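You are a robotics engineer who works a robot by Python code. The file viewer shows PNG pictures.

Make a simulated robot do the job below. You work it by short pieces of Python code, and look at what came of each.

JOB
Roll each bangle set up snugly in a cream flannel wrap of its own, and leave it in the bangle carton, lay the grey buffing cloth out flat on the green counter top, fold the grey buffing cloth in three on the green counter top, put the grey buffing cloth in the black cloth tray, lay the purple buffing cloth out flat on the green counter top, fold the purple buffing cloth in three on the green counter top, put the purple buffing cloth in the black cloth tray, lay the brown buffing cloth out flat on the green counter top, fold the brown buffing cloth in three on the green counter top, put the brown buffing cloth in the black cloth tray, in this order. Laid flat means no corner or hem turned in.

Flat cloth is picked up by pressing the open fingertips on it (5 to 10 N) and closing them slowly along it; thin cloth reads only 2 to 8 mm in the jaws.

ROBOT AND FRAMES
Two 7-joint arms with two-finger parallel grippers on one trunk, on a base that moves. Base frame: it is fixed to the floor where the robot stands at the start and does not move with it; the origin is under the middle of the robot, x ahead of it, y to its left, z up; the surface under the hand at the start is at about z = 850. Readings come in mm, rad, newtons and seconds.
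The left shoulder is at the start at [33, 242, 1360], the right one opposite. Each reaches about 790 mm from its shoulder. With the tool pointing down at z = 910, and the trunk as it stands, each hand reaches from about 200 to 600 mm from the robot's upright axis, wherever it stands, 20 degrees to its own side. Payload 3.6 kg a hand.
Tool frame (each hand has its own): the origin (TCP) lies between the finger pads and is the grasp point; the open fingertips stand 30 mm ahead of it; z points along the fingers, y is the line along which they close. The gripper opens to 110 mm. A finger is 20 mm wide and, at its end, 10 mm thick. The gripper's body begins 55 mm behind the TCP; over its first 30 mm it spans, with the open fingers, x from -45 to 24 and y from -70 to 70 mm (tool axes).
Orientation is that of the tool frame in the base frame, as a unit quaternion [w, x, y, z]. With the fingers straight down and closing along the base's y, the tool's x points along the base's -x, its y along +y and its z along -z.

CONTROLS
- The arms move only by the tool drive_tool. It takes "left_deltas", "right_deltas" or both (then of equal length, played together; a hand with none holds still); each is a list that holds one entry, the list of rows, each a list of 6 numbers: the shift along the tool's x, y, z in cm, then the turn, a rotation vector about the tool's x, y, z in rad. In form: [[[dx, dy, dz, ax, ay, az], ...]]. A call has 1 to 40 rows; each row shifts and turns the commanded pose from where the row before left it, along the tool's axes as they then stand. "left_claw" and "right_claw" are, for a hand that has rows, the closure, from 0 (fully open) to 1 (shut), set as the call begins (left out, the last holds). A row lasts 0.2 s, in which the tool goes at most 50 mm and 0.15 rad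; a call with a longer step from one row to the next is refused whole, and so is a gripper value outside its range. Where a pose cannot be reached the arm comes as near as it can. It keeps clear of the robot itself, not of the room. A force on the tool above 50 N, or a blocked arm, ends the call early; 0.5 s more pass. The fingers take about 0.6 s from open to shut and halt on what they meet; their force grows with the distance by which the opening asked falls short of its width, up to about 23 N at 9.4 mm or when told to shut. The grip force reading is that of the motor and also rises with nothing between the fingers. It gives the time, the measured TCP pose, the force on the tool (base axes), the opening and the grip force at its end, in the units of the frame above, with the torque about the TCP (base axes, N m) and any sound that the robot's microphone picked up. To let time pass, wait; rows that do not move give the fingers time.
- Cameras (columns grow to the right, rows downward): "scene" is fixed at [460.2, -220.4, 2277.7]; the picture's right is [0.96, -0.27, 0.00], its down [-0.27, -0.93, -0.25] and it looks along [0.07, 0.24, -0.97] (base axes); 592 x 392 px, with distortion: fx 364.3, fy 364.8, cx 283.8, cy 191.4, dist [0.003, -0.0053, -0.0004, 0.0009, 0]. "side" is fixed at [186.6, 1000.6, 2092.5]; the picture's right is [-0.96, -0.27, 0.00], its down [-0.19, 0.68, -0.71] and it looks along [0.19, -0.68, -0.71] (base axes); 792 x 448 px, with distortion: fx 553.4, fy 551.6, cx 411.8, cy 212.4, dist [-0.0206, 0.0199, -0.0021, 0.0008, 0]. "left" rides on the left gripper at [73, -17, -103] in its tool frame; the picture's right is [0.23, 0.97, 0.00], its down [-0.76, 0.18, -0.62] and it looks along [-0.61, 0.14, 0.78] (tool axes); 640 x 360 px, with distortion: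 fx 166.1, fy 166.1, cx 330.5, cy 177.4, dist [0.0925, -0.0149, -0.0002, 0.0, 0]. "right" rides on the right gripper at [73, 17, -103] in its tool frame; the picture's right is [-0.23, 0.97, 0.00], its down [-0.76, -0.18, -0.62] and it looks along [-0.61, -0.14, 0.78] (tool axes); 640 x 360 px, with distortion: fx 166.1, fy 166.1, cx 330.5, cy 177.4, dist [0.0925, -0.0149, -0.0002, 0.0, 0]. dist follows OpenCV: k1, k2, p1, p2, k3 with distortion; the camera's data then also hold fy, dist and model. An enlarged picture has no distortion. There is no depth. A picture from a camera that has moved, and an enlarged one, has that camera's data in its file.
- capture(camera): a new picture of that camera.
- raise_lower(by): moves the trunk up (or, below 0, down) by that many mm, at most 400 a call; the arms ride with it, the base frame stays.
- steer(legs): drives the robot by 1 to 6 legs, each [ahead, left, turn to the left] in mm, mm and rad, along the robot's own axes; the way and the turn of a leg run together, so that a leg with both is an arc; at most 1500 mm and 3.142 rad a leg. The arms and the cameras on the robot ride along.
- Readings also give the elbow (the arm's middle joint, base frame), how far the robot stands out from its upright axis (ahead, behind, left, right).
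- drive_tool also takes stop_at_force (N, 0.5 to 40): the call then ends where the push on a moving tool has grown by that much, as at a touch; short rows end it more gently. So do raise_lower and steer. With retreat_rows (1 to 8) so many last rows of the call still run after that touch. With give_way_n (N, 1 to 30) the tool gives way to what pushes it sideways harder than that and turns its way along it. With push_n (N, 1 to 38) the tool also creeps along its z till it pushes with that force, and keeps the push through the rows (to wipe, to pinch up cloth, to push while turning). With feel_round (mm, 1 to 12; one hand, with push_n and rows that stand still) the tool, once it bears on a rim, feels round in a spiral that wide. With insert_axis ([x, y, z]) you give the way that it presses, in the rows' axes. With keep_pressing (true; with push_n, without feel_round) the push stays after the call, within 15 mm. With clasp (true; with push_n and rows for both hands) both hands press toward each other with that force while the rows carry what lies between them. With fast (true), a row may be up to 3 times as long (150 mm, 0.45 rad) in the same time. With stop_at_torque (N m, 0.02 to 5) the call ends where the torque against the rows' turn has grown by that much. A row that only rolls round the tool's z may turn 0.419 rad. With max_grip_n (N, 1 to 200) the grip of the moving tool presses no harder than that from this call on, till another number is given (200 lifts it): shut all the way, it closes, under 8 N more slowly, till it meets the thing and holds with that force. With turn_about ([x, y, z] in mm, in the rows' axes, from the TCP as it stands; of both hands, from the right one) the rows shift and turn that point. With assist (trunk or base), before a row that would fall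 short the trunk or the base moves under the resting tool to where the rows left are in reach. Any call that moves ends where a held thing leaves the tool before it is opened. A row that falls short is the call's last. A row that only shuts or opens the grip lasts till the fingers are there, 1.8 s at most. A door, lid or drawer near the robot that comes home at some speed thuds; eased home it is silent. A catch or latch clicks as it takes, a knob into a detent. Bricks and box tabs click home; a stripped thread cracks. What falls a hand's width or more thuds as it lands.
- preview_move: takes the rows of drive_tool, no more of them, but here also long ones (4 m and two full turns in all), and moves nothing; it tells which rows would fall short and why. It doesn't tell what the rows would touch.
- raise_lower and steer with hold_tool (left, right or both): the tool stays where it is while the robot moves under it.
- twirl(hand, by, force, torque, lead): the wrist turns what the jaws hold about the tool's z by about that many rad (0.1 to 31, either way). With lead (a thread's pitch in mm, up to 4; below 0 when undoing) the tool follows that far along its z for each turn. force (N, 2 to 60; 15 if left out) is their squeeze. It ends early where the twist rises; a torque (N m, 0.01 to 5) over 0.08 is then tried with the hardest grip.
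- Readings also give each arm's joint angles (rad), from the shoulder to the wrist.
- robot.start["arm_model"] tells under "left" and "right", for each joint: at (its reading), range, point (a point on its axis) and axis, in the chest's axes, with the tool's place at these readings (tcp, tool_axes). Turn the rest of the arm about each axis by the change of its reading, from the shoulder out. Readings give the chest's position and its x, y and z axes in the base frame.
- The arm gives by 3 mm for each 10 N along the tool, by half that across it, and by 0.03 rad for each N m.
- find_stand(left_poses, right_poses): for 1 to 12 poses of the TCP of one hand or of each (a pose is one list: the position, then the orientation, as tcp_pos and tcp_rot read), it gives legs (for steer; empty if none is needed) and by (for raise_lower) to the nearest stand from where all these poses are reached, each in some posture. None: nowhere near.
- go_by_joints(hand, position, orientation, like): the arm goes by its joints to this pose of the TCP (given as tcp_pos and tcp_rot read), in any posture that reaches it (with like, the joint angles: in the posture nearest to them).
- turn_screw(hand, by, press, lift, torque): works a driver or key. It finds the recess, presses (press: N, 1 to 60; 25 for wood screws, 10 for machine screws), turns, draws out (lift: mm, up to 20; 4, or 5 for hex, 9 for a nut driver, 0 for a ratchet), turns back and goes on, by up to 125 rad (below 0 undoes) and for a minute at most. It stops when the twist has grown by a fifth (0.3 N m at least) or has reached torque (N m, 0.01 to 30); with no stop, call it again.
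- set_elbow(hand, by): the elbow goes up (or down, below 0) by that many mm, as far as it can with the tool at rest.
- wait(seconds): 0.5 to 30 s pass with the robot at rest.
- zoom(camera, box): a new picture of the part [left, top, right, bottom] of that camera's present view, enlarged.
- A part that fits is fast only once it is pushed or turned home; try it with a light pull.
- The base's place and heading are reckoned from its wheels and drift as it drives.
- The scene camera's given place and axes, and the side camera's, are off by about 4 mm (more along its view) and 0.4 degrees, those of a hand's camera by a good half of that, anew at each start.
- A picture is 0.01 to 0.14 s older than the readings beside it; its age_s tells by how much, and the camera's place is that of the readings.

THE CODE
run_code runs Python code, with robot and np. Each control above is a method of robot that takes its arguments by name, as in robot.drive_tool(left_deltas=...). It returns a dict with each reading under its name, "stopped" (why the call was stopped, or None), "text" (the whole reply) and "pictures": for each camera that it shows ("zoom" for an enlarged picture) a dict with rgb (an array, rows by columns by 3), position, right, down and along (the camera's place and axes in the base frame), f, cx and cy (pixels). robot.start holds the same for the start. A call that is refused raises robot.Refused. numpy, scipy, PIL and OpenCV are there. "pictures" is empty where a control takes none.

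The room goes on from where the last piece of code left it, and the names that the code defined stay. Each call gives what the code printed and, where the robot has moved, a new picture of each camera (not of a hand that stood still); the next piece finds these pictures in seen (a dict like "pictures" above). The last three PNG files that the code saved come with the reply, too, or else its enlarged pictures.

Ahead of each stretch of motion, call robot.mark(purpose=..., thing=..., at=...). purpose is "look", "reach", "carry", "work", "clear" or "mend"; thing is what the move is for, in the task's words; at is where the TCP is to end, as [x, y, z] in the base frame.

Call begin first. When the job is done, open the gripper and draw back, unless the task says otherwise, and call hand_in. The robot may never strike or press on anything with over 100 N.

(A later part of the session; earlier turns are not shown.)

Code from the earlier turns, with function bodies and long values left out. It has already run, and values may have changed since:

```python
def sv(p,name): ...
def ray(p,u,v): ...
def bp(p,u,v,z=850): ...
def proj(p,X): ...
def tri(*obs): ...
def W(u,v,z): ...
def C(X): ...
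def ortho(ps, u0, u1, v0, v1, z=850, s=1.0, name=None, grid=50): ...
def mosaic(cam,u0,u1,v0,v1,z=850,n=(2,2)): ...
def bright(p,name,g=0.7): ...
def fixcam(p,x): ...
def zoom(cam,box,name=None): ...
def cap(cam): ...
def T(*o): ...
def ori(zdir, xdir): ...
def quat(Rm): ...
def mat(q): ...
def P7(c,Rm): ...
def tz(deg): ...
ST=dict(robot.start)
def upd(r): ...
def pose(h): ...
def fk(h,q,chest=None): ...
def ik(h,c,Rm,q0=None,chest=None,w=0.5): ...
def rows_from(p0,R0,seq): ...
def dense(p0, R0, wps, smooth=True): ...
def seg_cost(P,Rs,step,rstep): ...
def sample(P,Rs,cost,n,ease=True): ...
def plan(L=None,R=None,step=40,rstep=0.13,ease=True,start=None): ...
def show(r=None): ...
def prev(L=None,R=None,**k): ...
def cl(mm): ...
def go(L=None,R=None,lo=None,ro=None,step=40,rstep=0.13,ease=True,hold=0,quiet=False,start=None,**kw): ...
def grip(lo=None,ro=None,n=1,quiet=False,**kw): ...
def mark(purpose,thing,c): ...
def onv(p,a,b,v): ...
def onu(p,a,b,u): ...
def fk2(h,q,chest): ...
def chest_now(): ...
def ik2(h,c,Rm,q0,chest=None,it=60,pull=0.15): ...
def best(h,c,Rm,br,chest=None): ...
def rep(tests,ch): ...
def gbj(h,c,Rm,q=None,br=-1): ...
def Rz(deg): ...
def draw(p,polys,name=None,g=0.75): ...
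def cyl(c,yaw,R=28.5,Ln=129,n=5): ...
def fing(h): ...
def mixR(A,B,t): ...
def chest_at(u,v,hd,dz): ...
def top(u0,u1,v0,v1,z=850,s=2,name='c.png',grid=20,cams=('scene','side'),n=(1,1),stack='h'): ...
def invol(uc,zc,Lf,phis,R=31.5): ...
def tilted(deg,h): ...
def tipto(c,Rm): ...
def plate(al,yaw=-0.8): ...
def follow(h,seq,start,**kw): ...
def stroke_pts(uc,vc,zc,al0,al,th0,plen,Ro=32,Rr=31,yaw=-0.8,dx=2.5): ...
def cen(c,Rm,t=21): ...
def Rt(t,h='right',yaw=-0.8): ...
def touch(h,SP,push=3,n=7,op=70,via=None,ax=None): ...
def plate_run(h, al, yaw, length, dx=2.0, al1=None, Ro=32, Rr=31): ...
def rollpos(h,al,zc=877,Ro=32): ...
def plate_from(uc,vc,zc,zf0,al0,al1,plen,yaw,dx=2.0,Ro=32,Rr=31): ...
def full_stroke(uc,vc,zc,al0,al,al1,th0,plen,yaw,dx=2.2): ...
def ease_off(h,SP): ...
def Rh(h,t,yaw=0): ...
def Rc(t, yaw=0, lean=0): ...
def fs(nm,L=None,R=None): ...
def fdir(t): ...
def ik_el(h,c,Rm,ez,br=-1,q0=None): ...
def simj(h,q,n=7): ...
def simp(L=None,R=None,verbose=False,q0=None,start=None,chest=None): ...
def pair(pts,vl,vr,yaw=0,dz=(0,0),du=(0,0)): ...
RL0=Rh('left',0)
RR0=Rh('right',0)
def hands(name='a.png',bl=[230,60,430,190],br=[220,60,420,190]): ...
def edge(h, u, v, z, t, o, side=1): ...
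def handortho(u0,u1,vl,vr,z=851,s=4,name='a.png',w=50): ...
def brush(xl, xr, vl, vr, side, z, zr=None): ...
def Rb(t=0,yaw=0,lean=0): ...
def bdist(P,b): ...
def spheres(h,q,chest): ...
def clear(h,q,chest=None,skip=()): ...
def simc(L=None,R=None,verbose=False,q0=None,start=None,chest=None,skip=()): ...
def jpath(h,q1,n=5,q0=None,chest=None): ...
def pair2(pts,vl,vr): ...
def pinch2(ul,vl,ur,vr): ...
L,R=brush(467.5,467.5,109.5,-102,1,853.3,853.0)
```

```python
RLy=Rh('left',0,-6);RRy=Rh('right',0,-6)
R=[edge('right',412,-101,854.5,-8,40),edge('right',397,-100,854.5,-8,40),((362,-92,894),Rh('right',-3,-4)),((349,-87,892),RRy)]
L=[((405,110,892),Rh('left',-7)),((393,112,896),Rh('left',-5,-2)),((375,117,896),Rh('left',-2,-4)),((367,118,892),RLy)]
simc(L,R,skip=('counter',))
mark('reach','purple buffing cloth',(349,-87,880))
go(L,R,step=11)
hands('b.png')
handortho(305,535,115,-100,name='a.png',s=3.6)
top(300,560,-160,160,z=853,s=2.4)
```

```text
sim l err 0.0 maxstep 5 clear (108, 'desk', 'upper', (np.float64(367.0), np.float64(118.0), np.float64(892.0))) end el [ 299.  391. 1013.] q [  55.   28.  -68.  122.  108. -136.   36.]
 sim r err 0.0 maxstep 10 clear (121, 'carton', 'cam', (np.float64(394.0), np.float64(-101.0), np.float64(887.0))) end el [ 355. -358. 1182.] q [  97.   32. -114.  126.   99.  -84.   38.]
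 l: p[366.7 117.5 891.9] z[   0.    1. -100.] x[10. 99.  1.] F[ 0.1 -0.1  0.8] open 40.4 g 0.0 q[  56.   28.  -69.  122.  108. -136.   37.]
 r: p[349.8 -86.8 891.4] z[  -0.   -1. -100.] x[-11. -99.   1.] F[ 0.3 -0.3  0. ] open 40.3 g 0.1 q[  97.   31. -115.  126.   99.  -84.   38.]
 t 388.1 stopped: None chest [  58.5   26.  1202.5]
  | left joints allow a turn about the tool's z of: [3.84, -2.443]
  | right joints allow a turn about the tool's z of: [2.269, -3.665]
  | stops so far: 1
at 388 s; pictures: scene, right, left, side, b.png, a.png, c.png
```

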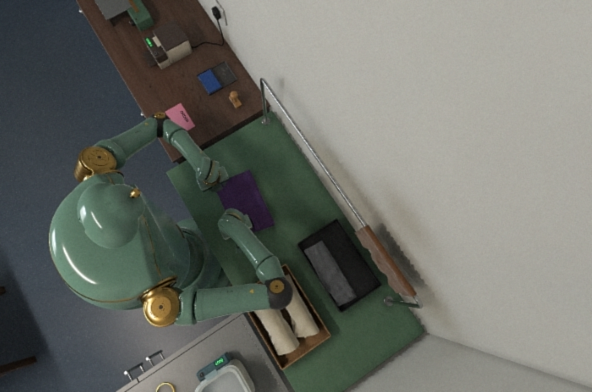

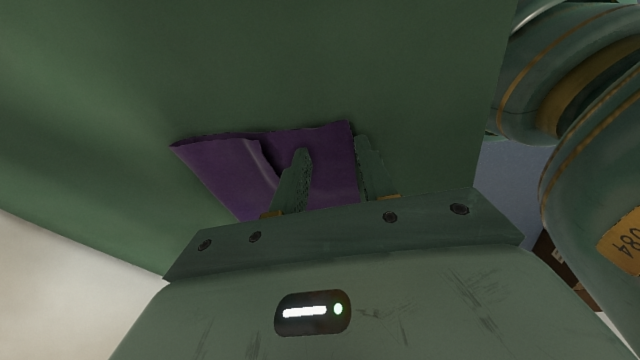

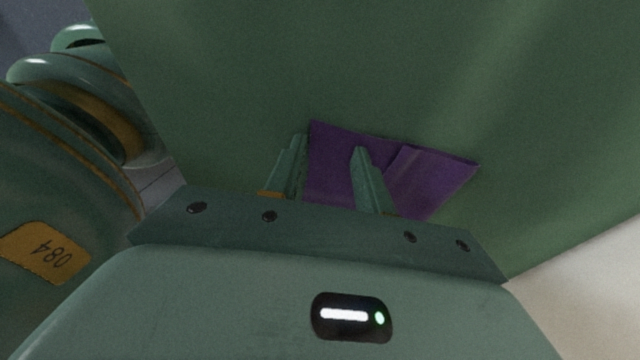

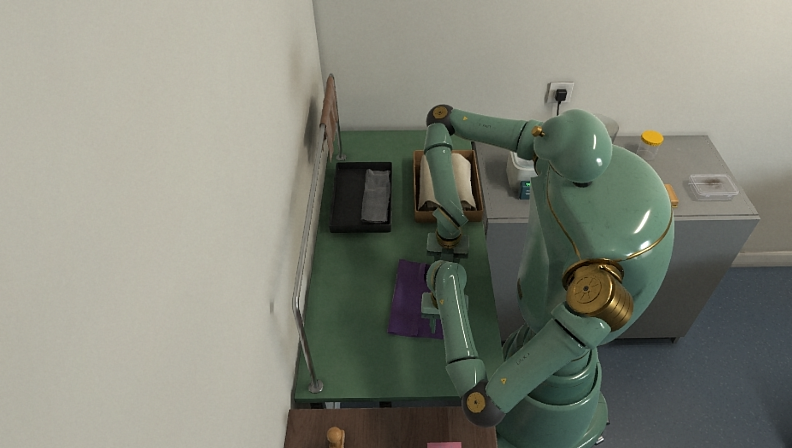

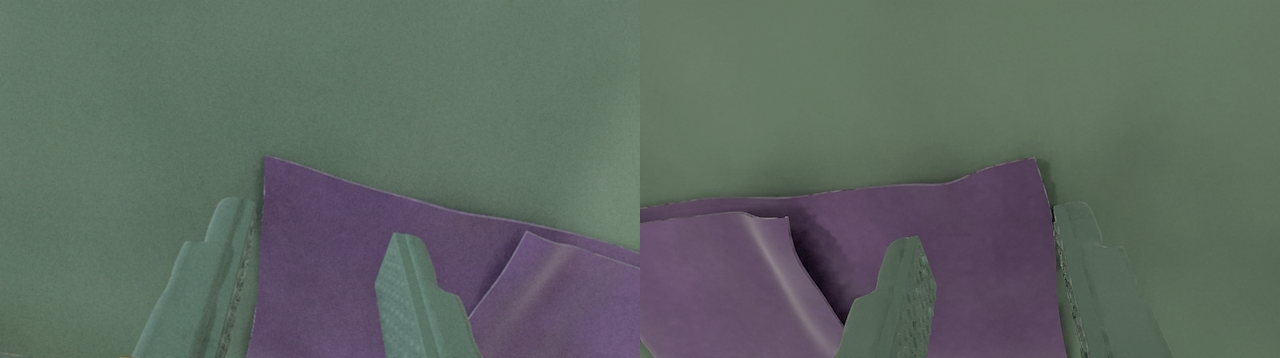

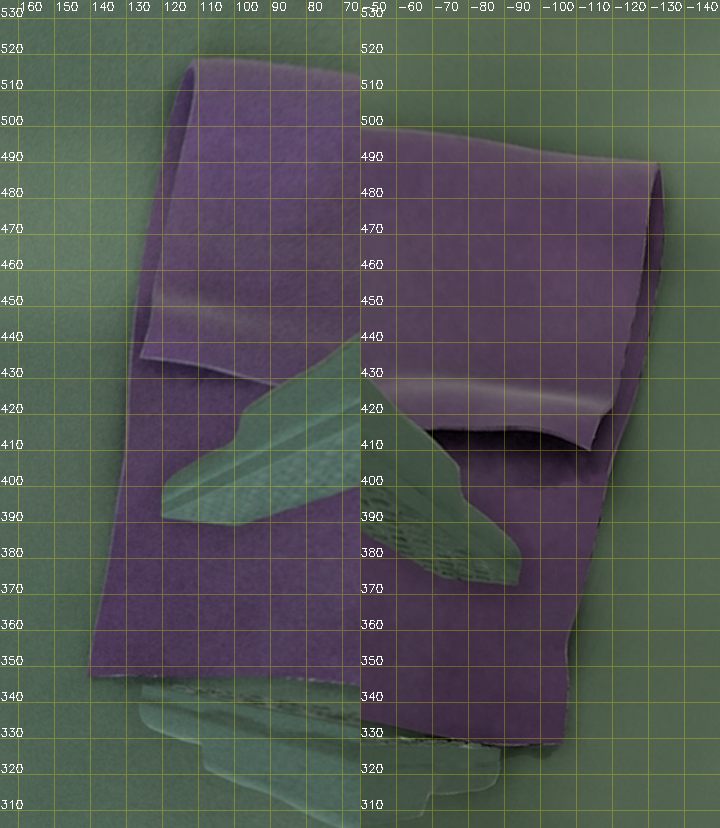

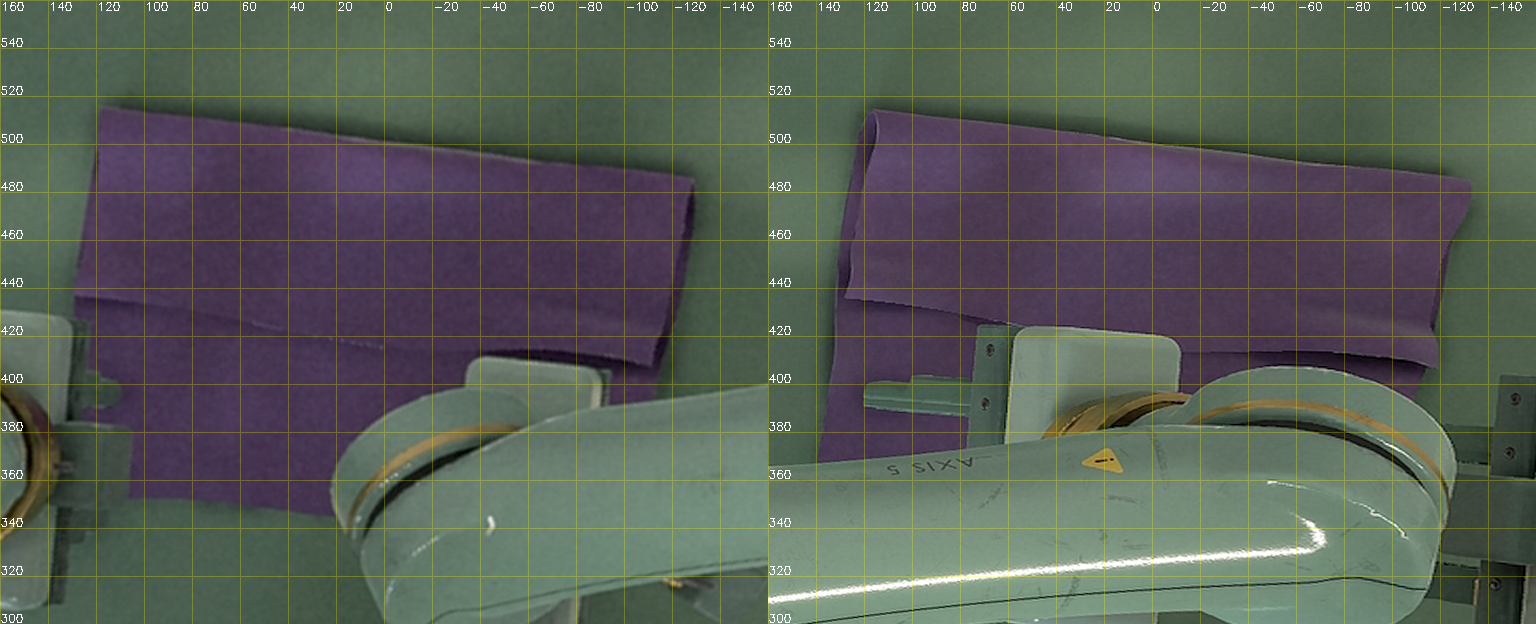

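```python
mark('reach','purple buffing cloth',(367.5,118,879))
go([((367.5,118,881),RLy)],[((349,-86.5,881),RRy)],lo=28,ro=28,step=6,hold=6,push_n=7,quiet=True)
grip(lo=0,ro=0,n=6,push_n=7,max_grip_n=200)
hands('b.png')
handortho(305,535,115,-100,name='a.png',s=3.6)
top(300,560,-160,160,z=853,s=2.4)
```

```text
l: p[367.6 118.1 879. ] z[   0.   -0. -100.] x[11. 99. -0.] F[-1.2  0.6  7.4] open 2.3 g 22.9 q[  53.   29.  -68.  120.  104. -134.   33.]
 r: p[348.3 -86.  880.2] z[   0.    0. -100.] x[-10. -99.  -0.] F[1.  0.5 6.1] open 2.5 g 11.2 q[  95.   31. -115.  125.   96.  -83.   37.]
 t 396.0 stopped: None chest [  57.7   26.3 1202.6]
  | left joints allow a turn about the tool's z of: [3.665, -2.443]
  | right joints allow a turn about the tool's z of: [2.269, -3.665]
  | stops so far: 1
at 396 s; pictures: scene, right, left, side, b.png, a.png, c.png
```

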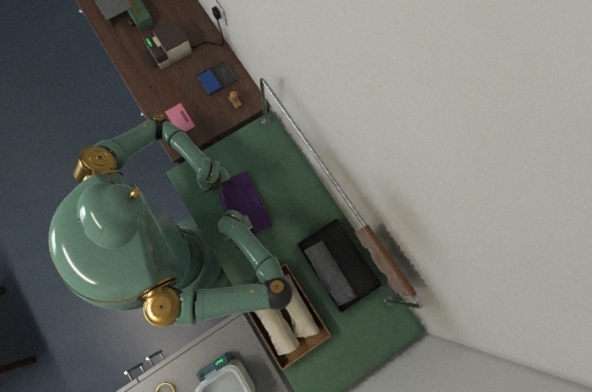

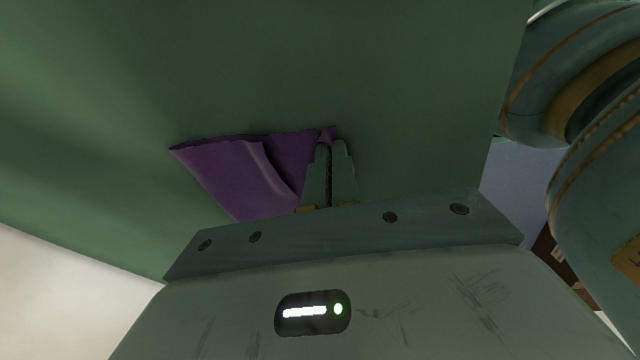

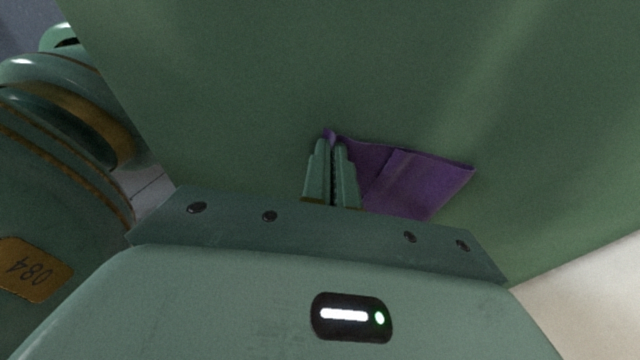

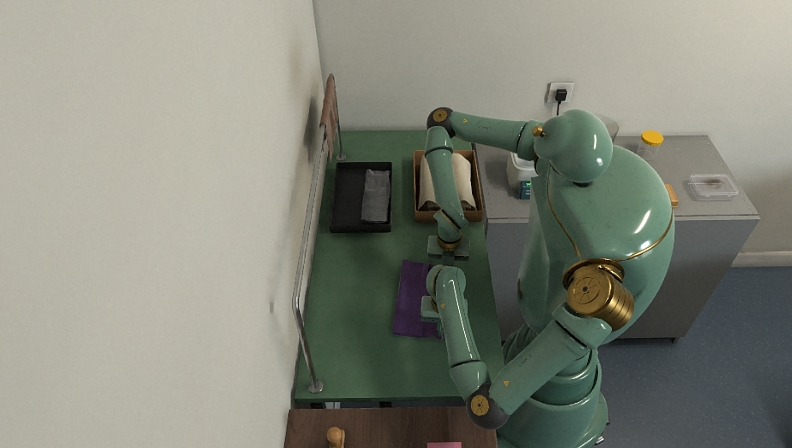

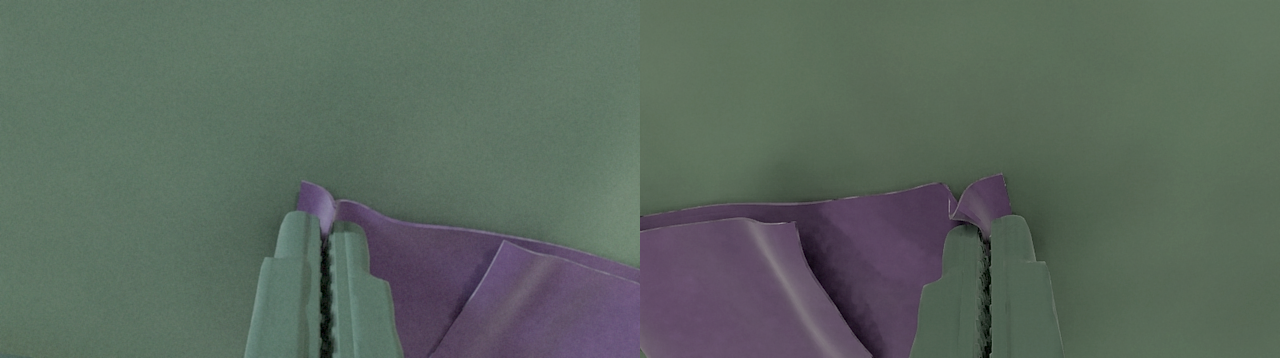

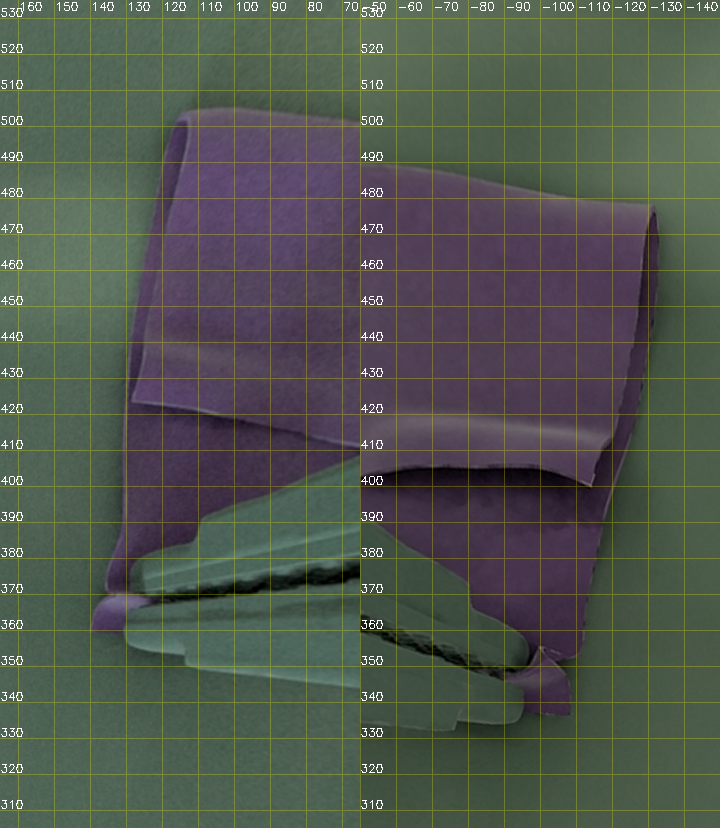

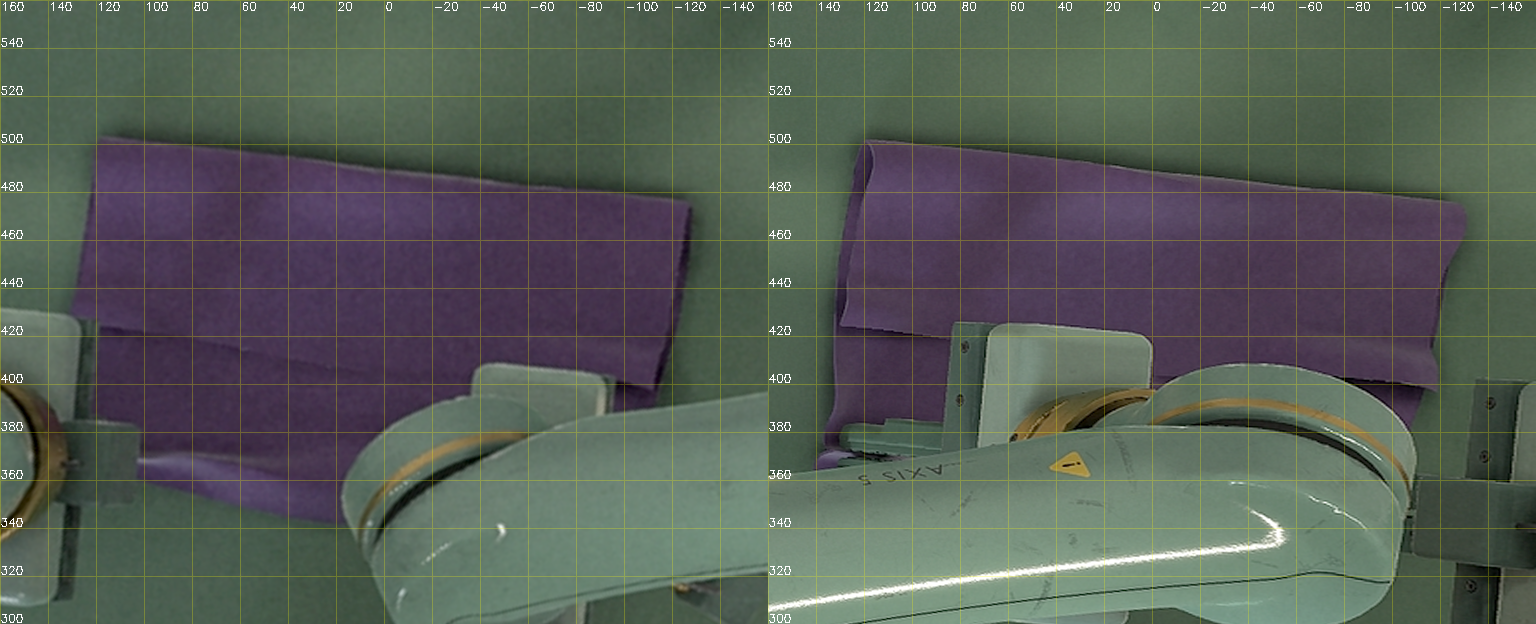

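```python
def dvec(yaw): return np.array([np.cos(np.radians(yaw)),np.sin(np.radians(yaw)),0])
def arc(h,p0,D,yaw,s,zend,dv=0):
    # s=+1 away from the robot, -1 toward it
    d=dvec(yaw)*s;n=dvec(yaw+90);out=[]
    for f,z,t in[(0.035,868,0),(0.2,892,4),(0.5,904,10),(0.78,892,15),(1,zend,18)]:
        c=np.array([p0[0],p0[1],0])+d*D*f+n*dv*f;c[2]=z;out.append(tipto(c,Rh(h,-s*t,yaw)))
    return out,c
def edgey(h,c,t,o,side,yaw):
    Rm=Rh(h,t,yaw);zz=C(Rm[:,2]*1000)/1000;a=np.radians(t);f=dvec(yaw)*np.cos(a)+np.array([0,0,np.sin(a)])
    return (np.array(c,float)-30*zz-side*o/2*f,Rm)
def brushy(h,c,side,z,yaw,end=39):
    d=dvec(yaw)*side;P=lambda k,zz:np.array([c[0],c[1],zz])+d*k
    return [edgey(h,P(20,z+12),side*4,40,side,yaw),edgey(h,P(17,z+.5),-side*8,40,side,yaw),edgey(h,P(-11,z),-side*8,40,side,yaw),edgey(h,P(-end,z),-side*8,40,side,yaw)]
L,cL=arc('left',(367.6,118),98,-6,1,869);R,cR=arc('right',(348.3,-86),92,-6,1,869,dv=-2)
print(cL,cR);simc(L,R,skip=('counter',))
mark('work','purple buffing cloth',L[-1][0])
go(L,R,step=14,quiet=True)
grip(lo=24,ro=24,n=2)
hands('b.png')
handortho(370,520,115,-100,z=856,name='a.png')
top(340,540,-160,160,z=853,s=2.4)
```

```text
[465.1 107.8 869. ] [439.6 -97.6 869. ]
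 sim l err 0.0 maxstep 10 clear (122, 'desk', 'upper', (np.float64(374.0), np.float64(117.0), np.float64(902.0))) end el [ 350.  324. 1054.] q [  67.   16.  -66.   80.  127. -141.   18.]
 sim r err 0.0 maxstep 9 clear (119, 'tray', 'body', (np.float64(449.0), np.float64(-99.0), np.float64(898.0))) end el [ 364. -336. 1178.] q [  95.   27. -109.   91.  132.  -92.    3.]
 l: p[474.8 107.6 894.5] z[-31.   3. -95.] x[10. 99. -0.] F[-0.2 -0.1  0.5] open 24.3 g 0.0 q[  67.   16.  -66.   79.  127. -139.   17.]
 r: p[449.5 -99.1 894.2] z[-31.   4. -95.] x[-10. -99.  -1.] F[0.  0.  0.3] open 23.5 g 0.1 q[  94.   27. -108.   91.  132.  -92.    2.]
 t 399.6 stopped: None chest [  58.5   26.3 1202.8]
  | left joints allow a turn about the tool's z of: [3.491, -3.491]
  | right joints allow a turn about the tool's z of: [3.491, -3.665]
  | stops so far: 1
at 400 s; pictures: scene, right, left, side, b.png, a.png, c.png
```

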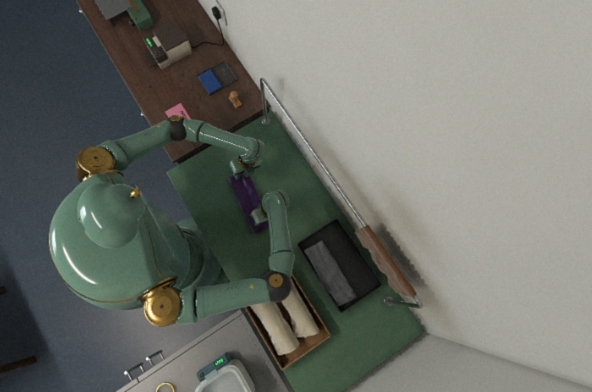

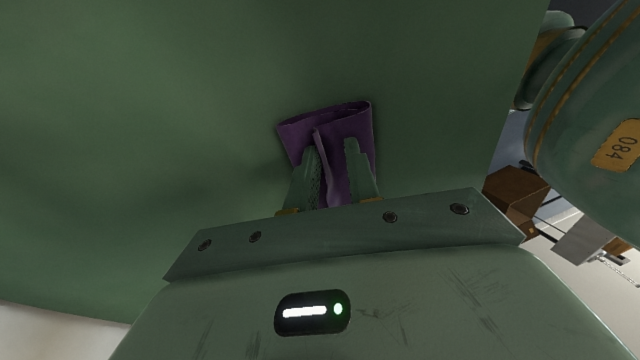

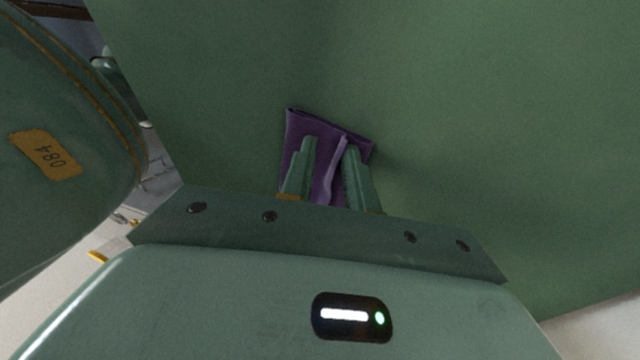

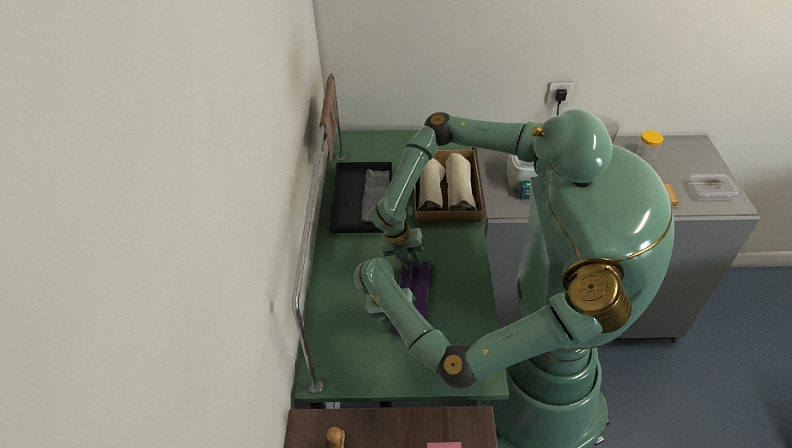

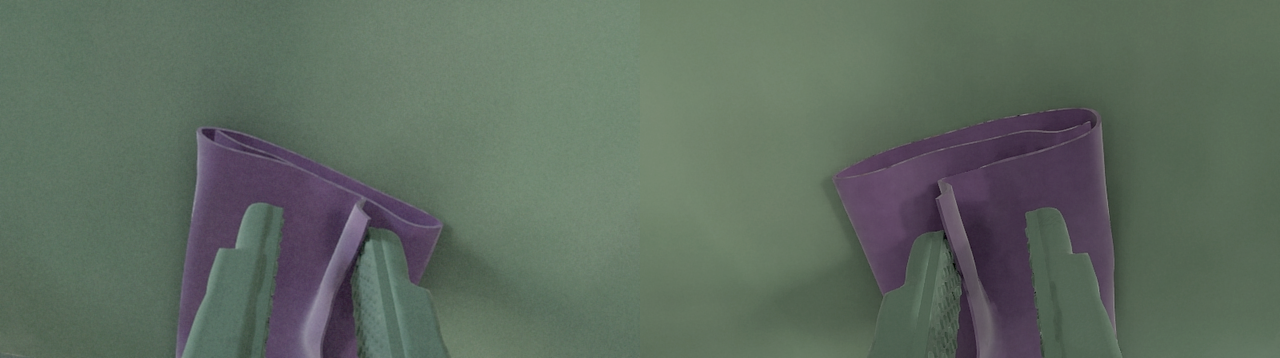

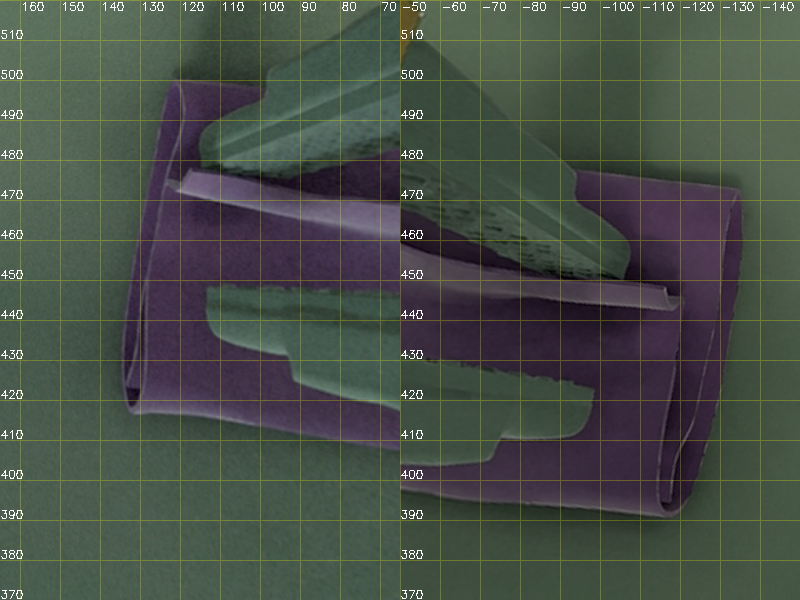

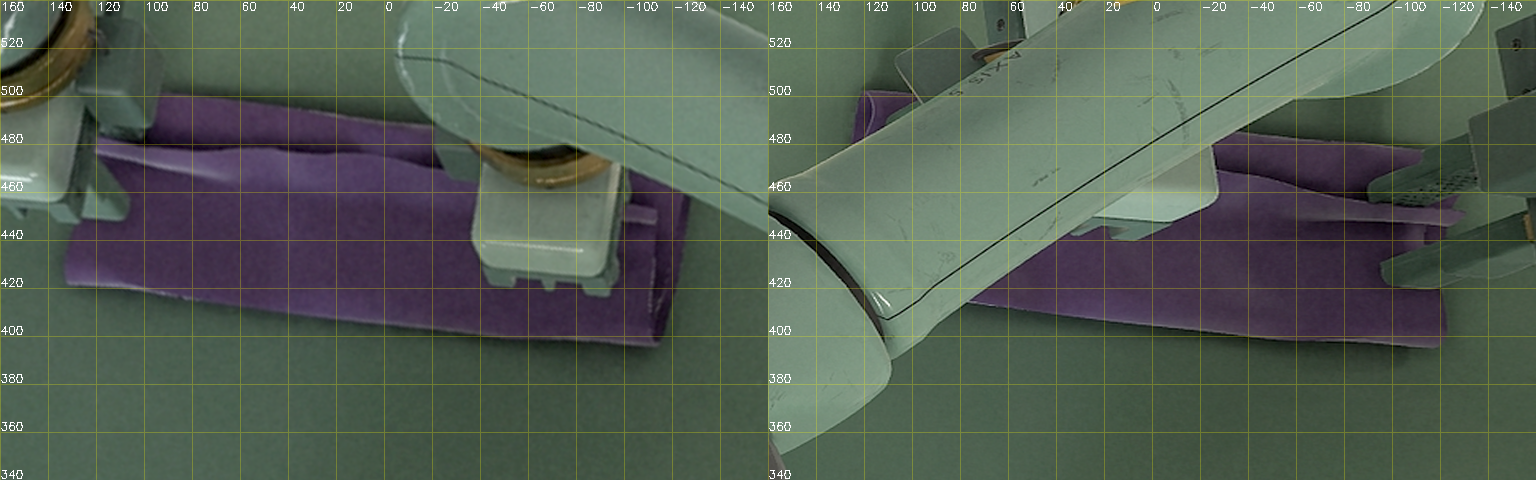

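```python
L=brushy('left',cL+[4,0,0],-1,858.5,-6,37);R=brushy('right',cR+[3,0,0],-1,858.5,-6,37)
simc(L,R,skip=('counter',))
mark('work','purple buffing cloth',L[-1][0])
go(L,R,lo=40,ro=40,step=10)
hands('b.png',[180,70,380,195],[280,60,510,200])
handortho(370,520,115,-100,z=856,name='a.png')
top(340,540,-160,160,z=853,s=2.4)
```

```text
sim l err 0.0 maxstep 8 clear (104, 'desk', 'upper', (np.float64(473.0), np.float64(107.0), np.float64(891.0))) end el [ 325.  330. 1016.] q [  58.   16.  -56.   91.   89. -127.    5.]
 sim r err 0.0 maxstep 8 clear (117, 'tray', 'cam', (np.float64(495.0), np.float64(-103.0), np.float64(891.0))) end el [ 360. -348. 1183.] q [  96.   30. -110.  101.   99.  -81.   14.]
 l: p[521.  102.5 891.8] z[ 14.  -1. -99.] x[10. 99.  0.] F[-0.1 -0.2  0.9] open 40.3 g 0.1 q[  57.   16.  -56.   91.   89. -127.    5.]
 r: p[ 494.6 -103.4  891.6] z[ 14.  -2. -99.] x[-11. -99.   0.] F[ 0.  -0.2  0. ] open 40.6 g 0.1 q[  96.   30. -110.  101.   99.  -81.   15.]
 t 402.4 stopped: None chest [  58.4   26.2 1202.5]
  | left joints allow a turn about the tool's z of: [2.967, -3.316]
  | right joints allow a turn about the tool's z of: [2.793, -3.316]
  | stops so far: 1
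at 402 s; pictures: scene, right, left, side, b.png, a.png, c.png
```

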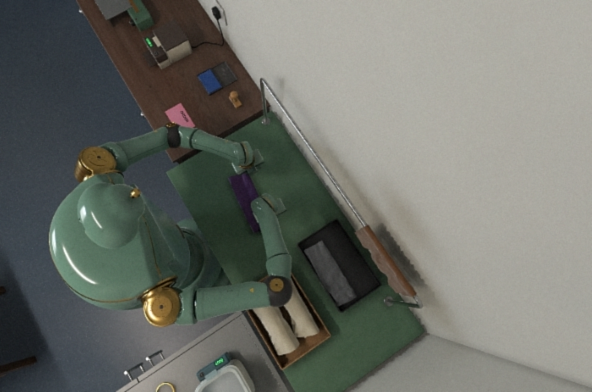

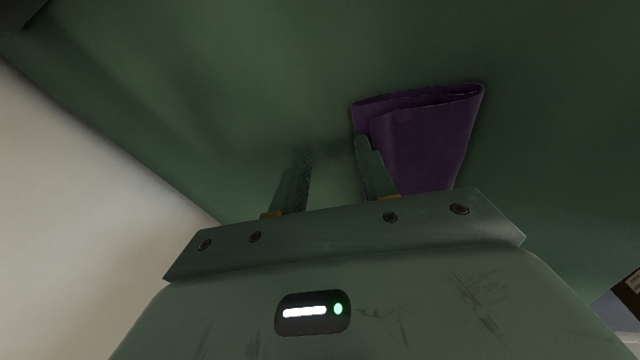

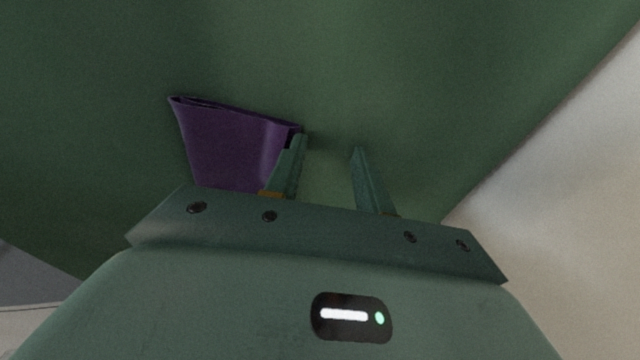

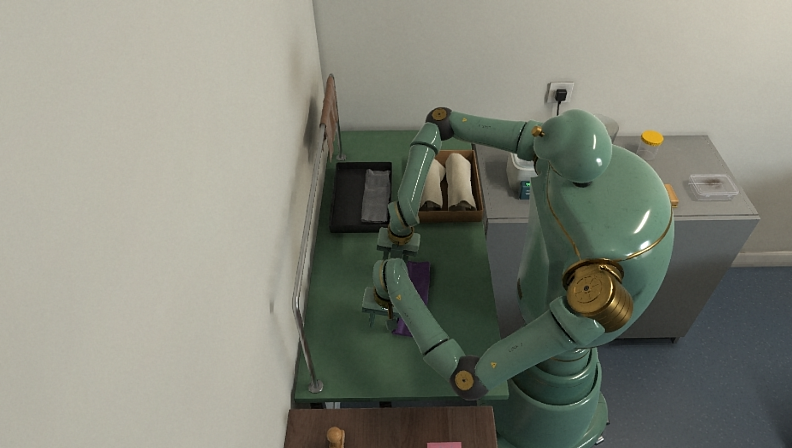

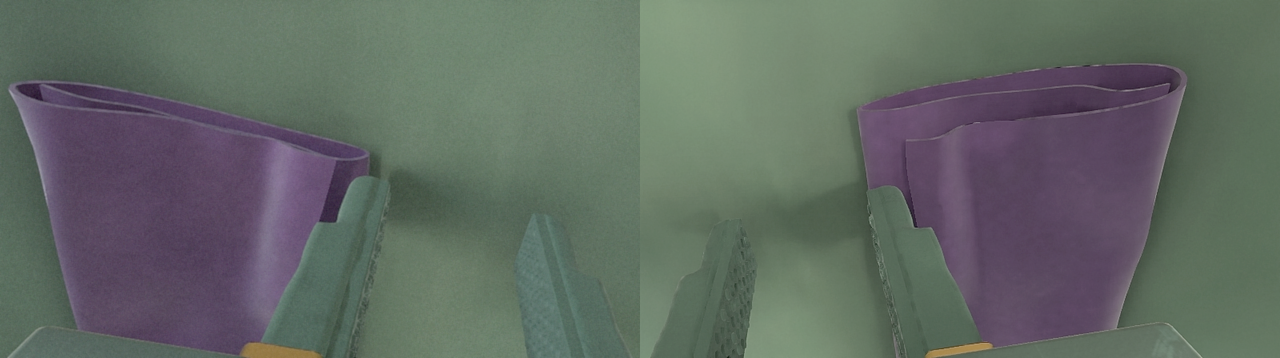

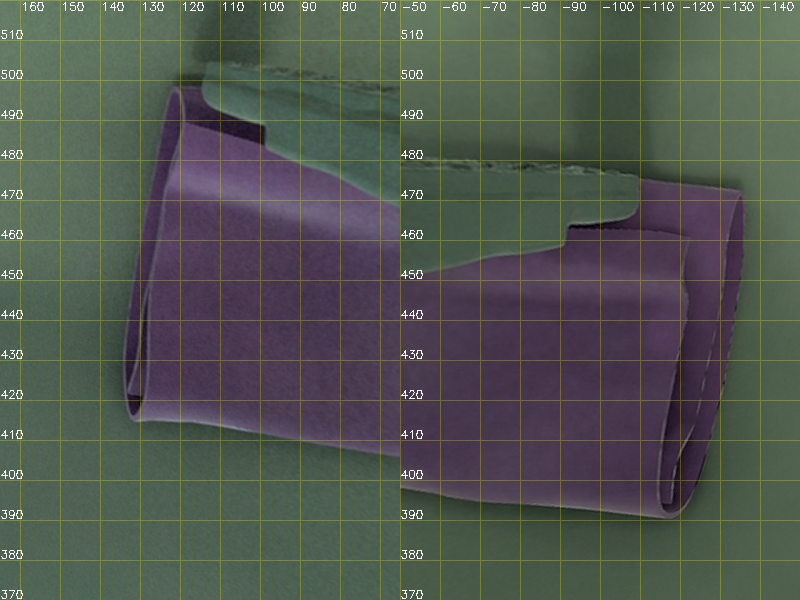

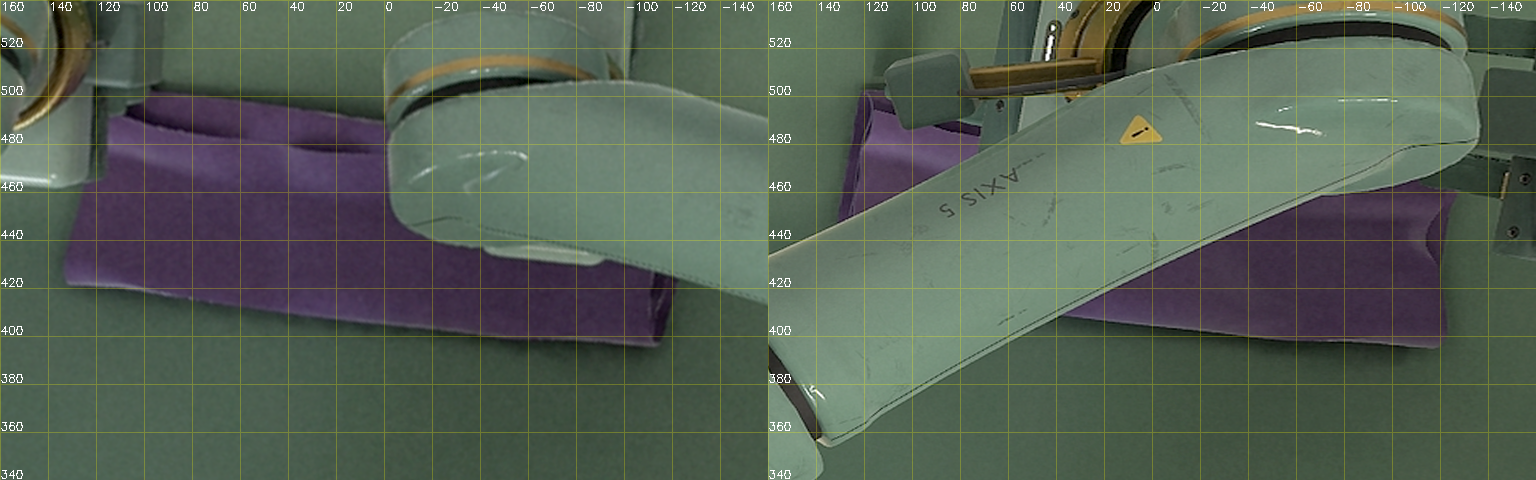

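```python
for k,v in ST.items():
    if not k.startswith(('left','right')): print(k,v if not hasattr(v,'keys') else dict(v))
print(robot.start['text'][:1500])
bright(zoom('side',[440,200,720,448]),'a.png');bright(zoom('scene',[30,130,290,392]),'b.png')
```

```text
[175, 173, 165]],

       [[ 38,  45,  55],
        [ 41,  50,  56],
        [ 42,  51,  56],
        ...,
        [174, 172, 165],
        [174, 172, 164],
        [176, 174, 166]],

       [[ 36,  45,  54],
        [ 38,  48,  56],
        [ 40,  48,  56],
        ...,
        [176, 175, 166],
        [173, 171, 163],
        [175, 174, 165]],

       ...,

       [[ 38,  43,  50],
        [ 40,  44,  51],
        [ 41,  46,  52],
        ...,
        [120, 119, 111],
        [121, 119, 112],
        [116, 115, 107]],

       [[ 40,  44,  51],
        [ 41,  46,  52],
        [ 39,  44,  50],
        ...,
        [123, 122, 115],
        [123, 121, 114],
        [119, 118, 112]],

       [[ 36,  42,  49],
        [ 40,  45,  51],
        [ 40,  45,  50],
        ...,
        [125, 125, 118],
        [125, 123, 116],
        [125, 122, 117]]], shape=(392, 592, 3), dtype=uint8)}, 'right': {'position': array([ 258.6, -100.2, 1434.8]), 'right': array([0.2, 1. , 0. ]), 'down': array([ 0.8, -0.2,  0.6]), 'along': array([ 0.6, -0.1, -0.8]), 'f': 166.1, 'cx': 330.5, 'cy': 177.4, 'fy': 166.1, 'dist': array([ 0.1, -0. , -0. ,  0. ,  0. ]), 'model': 'radial', 'age_s': 0.12, 'rgb': array([[[158, 155, 147],
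        [159, 156, 146],
        [158, 155, 146],
        ...,
        [ 65,  51,  41],
        [ 64,  50,  39],
        [ 63,  50,  40]],

       [[158, 155, 145],
        [159, 156, 146],
        [159, 156, 146],
        ...,
        [ 64,  49,  40],
        [ 64,  49,  40],
        [ 63,  49,  40]],

       [[159, 155, 146],
        [158, 155, 145],
        [157, 155, 145],
        ...,
        [ 64,  49,  39],
        [ 64,  50,  39],
        [ 64,  50,  40]],

       ...,

       [[158, 155, 143],
        [157, 154, 143],
        [158, 154, 143],
        ...,
        [156, 153, 138],
        [159, 152, 138],
        [159, 151, 135]],

       [[156, 153, 141],
        [157, 154, 142],
        [157, 155, 143],
        ...,
        [138, 138, 123],
        [156, 152, 137],
        [159, 152, 137]],

       [[157, 153, 142],
        [158, 154, 143],
        [157, 155, 142],
        ...,
        [117, 121, 105],
        [143, 142, 126],
        [160, 154, 140]]], shape=(360, 640, 3), dtype=uint8)}, 'left': {'position': array([ 249.5,  119.5, 1448.2]), 'right': array([-0.2,  1. ,  0. ]), 'down': array([0.8, 0.2, 0.6]), 'along': array([ 0.6,  0.1, -0.8]), 'f': 166.1, 'cx': 330.5, 'cy': 177.4, 'fy': 166.1, 'dist': array([ 0.1, -0. , -0. ,  0. ,  0. ]), 'model': 'radial', 'age_s': 0.133, 'rgb': array([[[ 90,  84,  79],
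        [ 92,  86,  79],
        [ 89,  87,  79],
        ...,
        [ 84,  64,  54],
        [ 82,  64,  51],
        [ 84,  64,  51]],

       [[ 89,  86,  80],
        [ 90,  87,  79],
        [ 89,  86,  78],
        ...,
        [ 83,  64,  53],
        [ 79,  61,  49],
        [ 80,  60,  50]],

       [[ 96,  90,  82],
        [ 94,  90,  83],
        [ 92,  88,  81],
        ...,
        [ 80,  59,  51],
        [ 77,  56,  47],
        [ 79,  58,  49]],

       ...,

       [[140, 134, 126],
        [138, 134, 123],
        [138, 134, 123],
        ...,
        [181, 179, 171],
        [180, 177, 170],
        [180, 177, 171]],

       [[142, 136, 126],
        [138, 135, 125],
        [136, 134, 121],
        ...,
        [182, 178, 171],
        [182, 178, 172],
        [181, 178, 171]],

       [[139, 136, 125],
        [139, 136, 125],
        [136, 134, 122],
        ...,
        [183, 179, 170],
        [181, 176, 169],
        [176, 174, 167]]], shape=(360, 640, 3), dtype=uint8)}, 'side': {'position': array([ 186.6, 1000.6, 2092.5]), 'right': array([-1. , -0.3,  0. ]), 'down': array([-0.2,  0.7, -0.7]), 'along': array([ 0.2, -0.7, -0.7]), 'f': 553.4, 'cx': 411.8, 'cy': 212.4, 'fy': 551.6, 'dist': array([-0.,  0., -0.,  0.,  0.]), 'model': 'radial', 'age_s': 0.123, 'rgb': array([[[185, 183, 170],
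        [184, 183, 169],
        [183, 183, 167],
        ...,
        [207, 203, 188],
        [206, 204, 187],
        [208, 204, 187]],

       [[183, 178, 168],
        [184, 182, 169],
        [185, 184, 169],
        ...,
        [204, 200, 184],
        [206, 202, 185],
        [208, 203, 185]],

       [[182, 179, 167],
        [183, 181, 169],
        [184, 182, 168],
        ...,
        [206, 200, 185],
        [205, 200, 184],
        [206, 202, 185]],

       ...,

       [[178, 174, 162],
        [175, 172, 160],
        [177, 176, 162],
        ...,
        [ 39,  43,  44],
        [ 39,  43,  46],
        [ 41,  45,  49]],

       [[176, 173, 159],
        [177, 174, 162],
        [177, 176, 162],
        ...,
        [ 37,  42,  43],
        [ 38,  41,  44],
        [ 39,  45,  47]],

       [[174, 173, 158],
        [178, 178, 163],
        [178, 177, 162],
        ...,
        [ 36,  41,  43],
        [ 37,  41,  43],
        [ 37,  43,  46]]], shape=(448, 792, 3), dtype=uint8)}}
arm_model {'left': {'at': [1.99456, 0.66637, -1.38387, 2.08183, -1.88688, 2.23088, -2.44433], 'range': [[-1.15192, 2.96706], [-0.40143, 2.56563], [-2.56563, 2.56563], [0.03491, 2.51327], [-2.86234, 2.86234], [-2.86234, 2.86234], [-3.00197, 3.00197]], 'point': [[19.4, 173.7, 0.2], [19.4, 241.7, 0.2], [86.5, 299.5, 30.5], [256.9, 412.0, 113.4], [288.0, 326.8, 146.8], [300.8, 135.6, 187.4], [303.0, 135.9, 132.4]], 'axis': [[0.0, -1.0, 0.0], [-0.4116, 0.0, 0.9114], [-0.7164, -0.6181, -0.3235], [0.5091, -0.1461, -0.8482], [-0.0657, 0.976, -0.2075], [0.5364, 0.6603, 0.5256], [-0.0403, -0.0051, 0.9992]], 'slides': [False, False, False, False, False, False, False], 'tcp': [308.5, 136.6, -2.5], 'tool_axes': [[-0.9992, 0.0017, -0.0403], [0.0015, 1.0, 0.0052], [0.0403, 0.0051, -0.9992]]},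 'right': {'at': [1.97833, 0.61296, -1.42297, 2.05146, -1.86942, 2.14675, -2.38255], 'range': [[-1.15192, 2.96706], [-0.40143, 2.56563], [-2.56563, 2.56563], [0.03491, 2.51327], [-2.86234, 2.86234], [-2.86234, 2.86234], [-3.00197, 3.00197]], 'point': [[19.4, -173.7, 0.2], [19.4, -241.7, 0.2], [89.7, -295.6, 30.6], [267.2, -397.6, 112.0], [298.8, -311.0, 140.9], [311.4, -118.4, 174.3], [313.2, -117.8, 119.3]], 'axis': [[0.0, -1.0, 0.0], [0.3967, 0.0, -0.9179], [0.7508, -0.5753, 0.3245], [-0.4702, -0.1206, 0.8743], [0.0641, 0.9833, 0.1701], [-0.5767, 0.6351, -0.5139], [0.034, 0.0098, -0.9994]], 'slides': [False, False, False, False, False, False, False], 'tcp': [317.8, -116.5, -15.6], 'tool_axes': [[-0.9994, 0.0034, -0.034], [0.0031, 1.0, 0.0099], [0.034, 0.0098, -0.9994]]}}
stopped in row 5 (right hand) the force on the tool changed by as much as was asked; the commanded pose now lies on the row's line, as far along as the tool got
stopped in row 2 (right hand) the force on the tool changed by as much as was asked; the commanded pose now lies on the row's line, as far along as the tool got
stopped in row 4 (right hand) the force on the tool changed by as much as was asked; the commanded pose now lies on the row's line, as far along as the tool got
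the right forearm leant on something, up to 27 N 
stops so far 1
stopped in row 9 (right hand) the arm was blocked (forearm on something outside); the commanded pose is now the measured one
clock: 0.0
left_tcp_pos: [322.5, 136.7, 1345.7]
left_tcp_rot: [0.001, 0.001, 1.0, 0.003]
left_ft_force: [0.0, 0.0, 0.0]
left_ft_torque: [0.0, 0.0, 0.0]
left_opening: 110.0
left_gripper_force: 0.0
left_joint angles: [1.995, 0.667, -1.384, 2.082, -1.887, 2.231, -2.443]
left_elbow: [274.8, 411.9, 1464.1]
right_tcp_pos: [331.4, -116.5, 1332.1]
right_tcp_rot: [-0.002, 0.002, 1.0, 0.005]
right_ft_force: [0.0, 0.0, 0.0]
right_ft_torque: [0.0, 0.0, 0.0]
right_opening: 110.0
right_gripper_force: 0.1
right_joint angles: [1.979, 0.613, -1.422, 2.051, -1.869, 2.147, -2.382]
right_elbow: [285.0, -398.0, 1462.0]
trunk travel left (down, up): [-474.0, 290.0]
robot x, y, heading: [0.3, 0.9, 0.001]
stands out: [390.0, 310.0, 480.0, 460.0]
chest position: [14.0, 0.2, 1359.9]
chest axes: [[0.9993, 0.0, -0.0374], [0.0, 1.0, 0.0], [0.0374, 0.0, 0.9993]]
at 402 s; pictures: a.png, b.png
```

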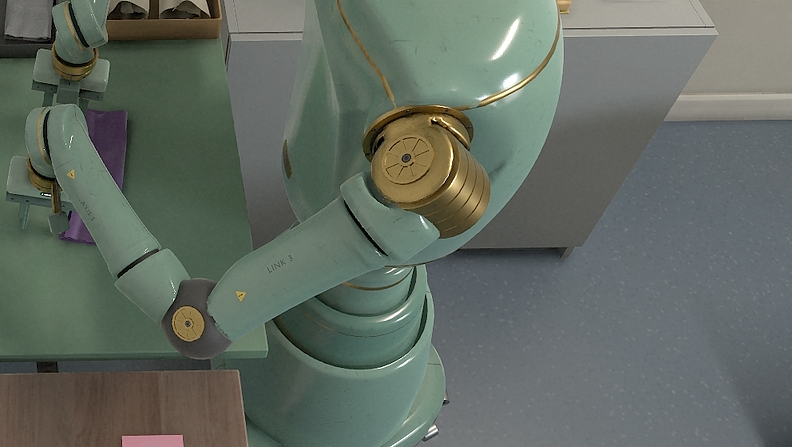

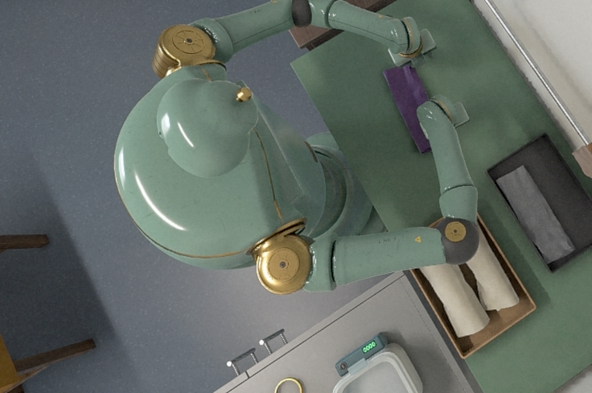

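```python
pa=zoom('side',[440,200,720,448]);pb=zoom('scene',[30,130,290,392])
print('robot',ST['robot x, y, heading'],ST['stands out'],ST['trunk travel left (down, up)'])
for x,y in[(305,20),(296,90),(284,150),(288,190),(298,218),(320,300),(275,322),(268,340),(432,300),(444,370),(445,400),(430,430)]:
    print((x,y),np.round(onv(pa,x,y,28)))
print('badge',T((pa,287,158),(pb,318,175)))
for z_ in(0,100,200,300): print(z_,[np.round(C(bp(pa,x,y,z_))) for x,y in[(444,380),(436,352),(432,425)]],[np.round(C(bp(pb,x,y,z_))) for x,y in[(330,133),(360,245),(330,258)]])
```

```text
robot [2.5, 29.7, 0.276] [560.0, 320.0, 380.0, 440.0] [-316.0, 447.0]
(305, 20) [ 183.   28. 1209.]
(296, 90) [ 174.   28. 1074.]
(284, 150) [173.  28. 941.]
(288, 190) [153.  28. 841.]
(298, 218) [127.  28. 765.]
(320, 300) [ 50.  28. 507.]
(275, 322) [119.  28. 428.]
(268, 340) [124.  28. 359.]
(432, 300) [-150.   28.  504.]
(444, 370) [-240.   28.  231.]
(445, 400) [-276.   28.   94.]
(430, 430) [-281.   28.  -56.]
badge (array([146. , -21.4, 856.2]), [3.5, 3.5])
0 [array([-320.,  -58.,    0.]), array([-319., -124.,    0.]), array([-269.,   41.,    0.])] [array([123., 298.,   0.]), array([   6., -166.,    0.]), array([-120., -146.,    0.])]
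100 [array([-283.,  -12.,  100.]), array([-282.,  -74.,  100.]), array([-234.,   82.,  100.])] [array([134., 270., 100.]), array([  23., -174.,  100.]), array([ -98., -154.,  100.])]
200 [array([-246.,   34.,  200.]), array([-245.,  -25.,  200.]), array([-200.,  124.,  200.])] [array([146., 242., 200.]), array([  39., -181.,  200.]), array([ -75., -163.,  200.])]
300 [array([-209.,   80.,  300.]), array([-208.,   25.,  300.]), array([-165.,  165.,  300.])] [array([157., 214., 300.]), array([  56., -189.,  300.]), array([ -53., -171.,  300.])]
at 402 s; pictures: 813_zoom.png, 814_zoom.png
```

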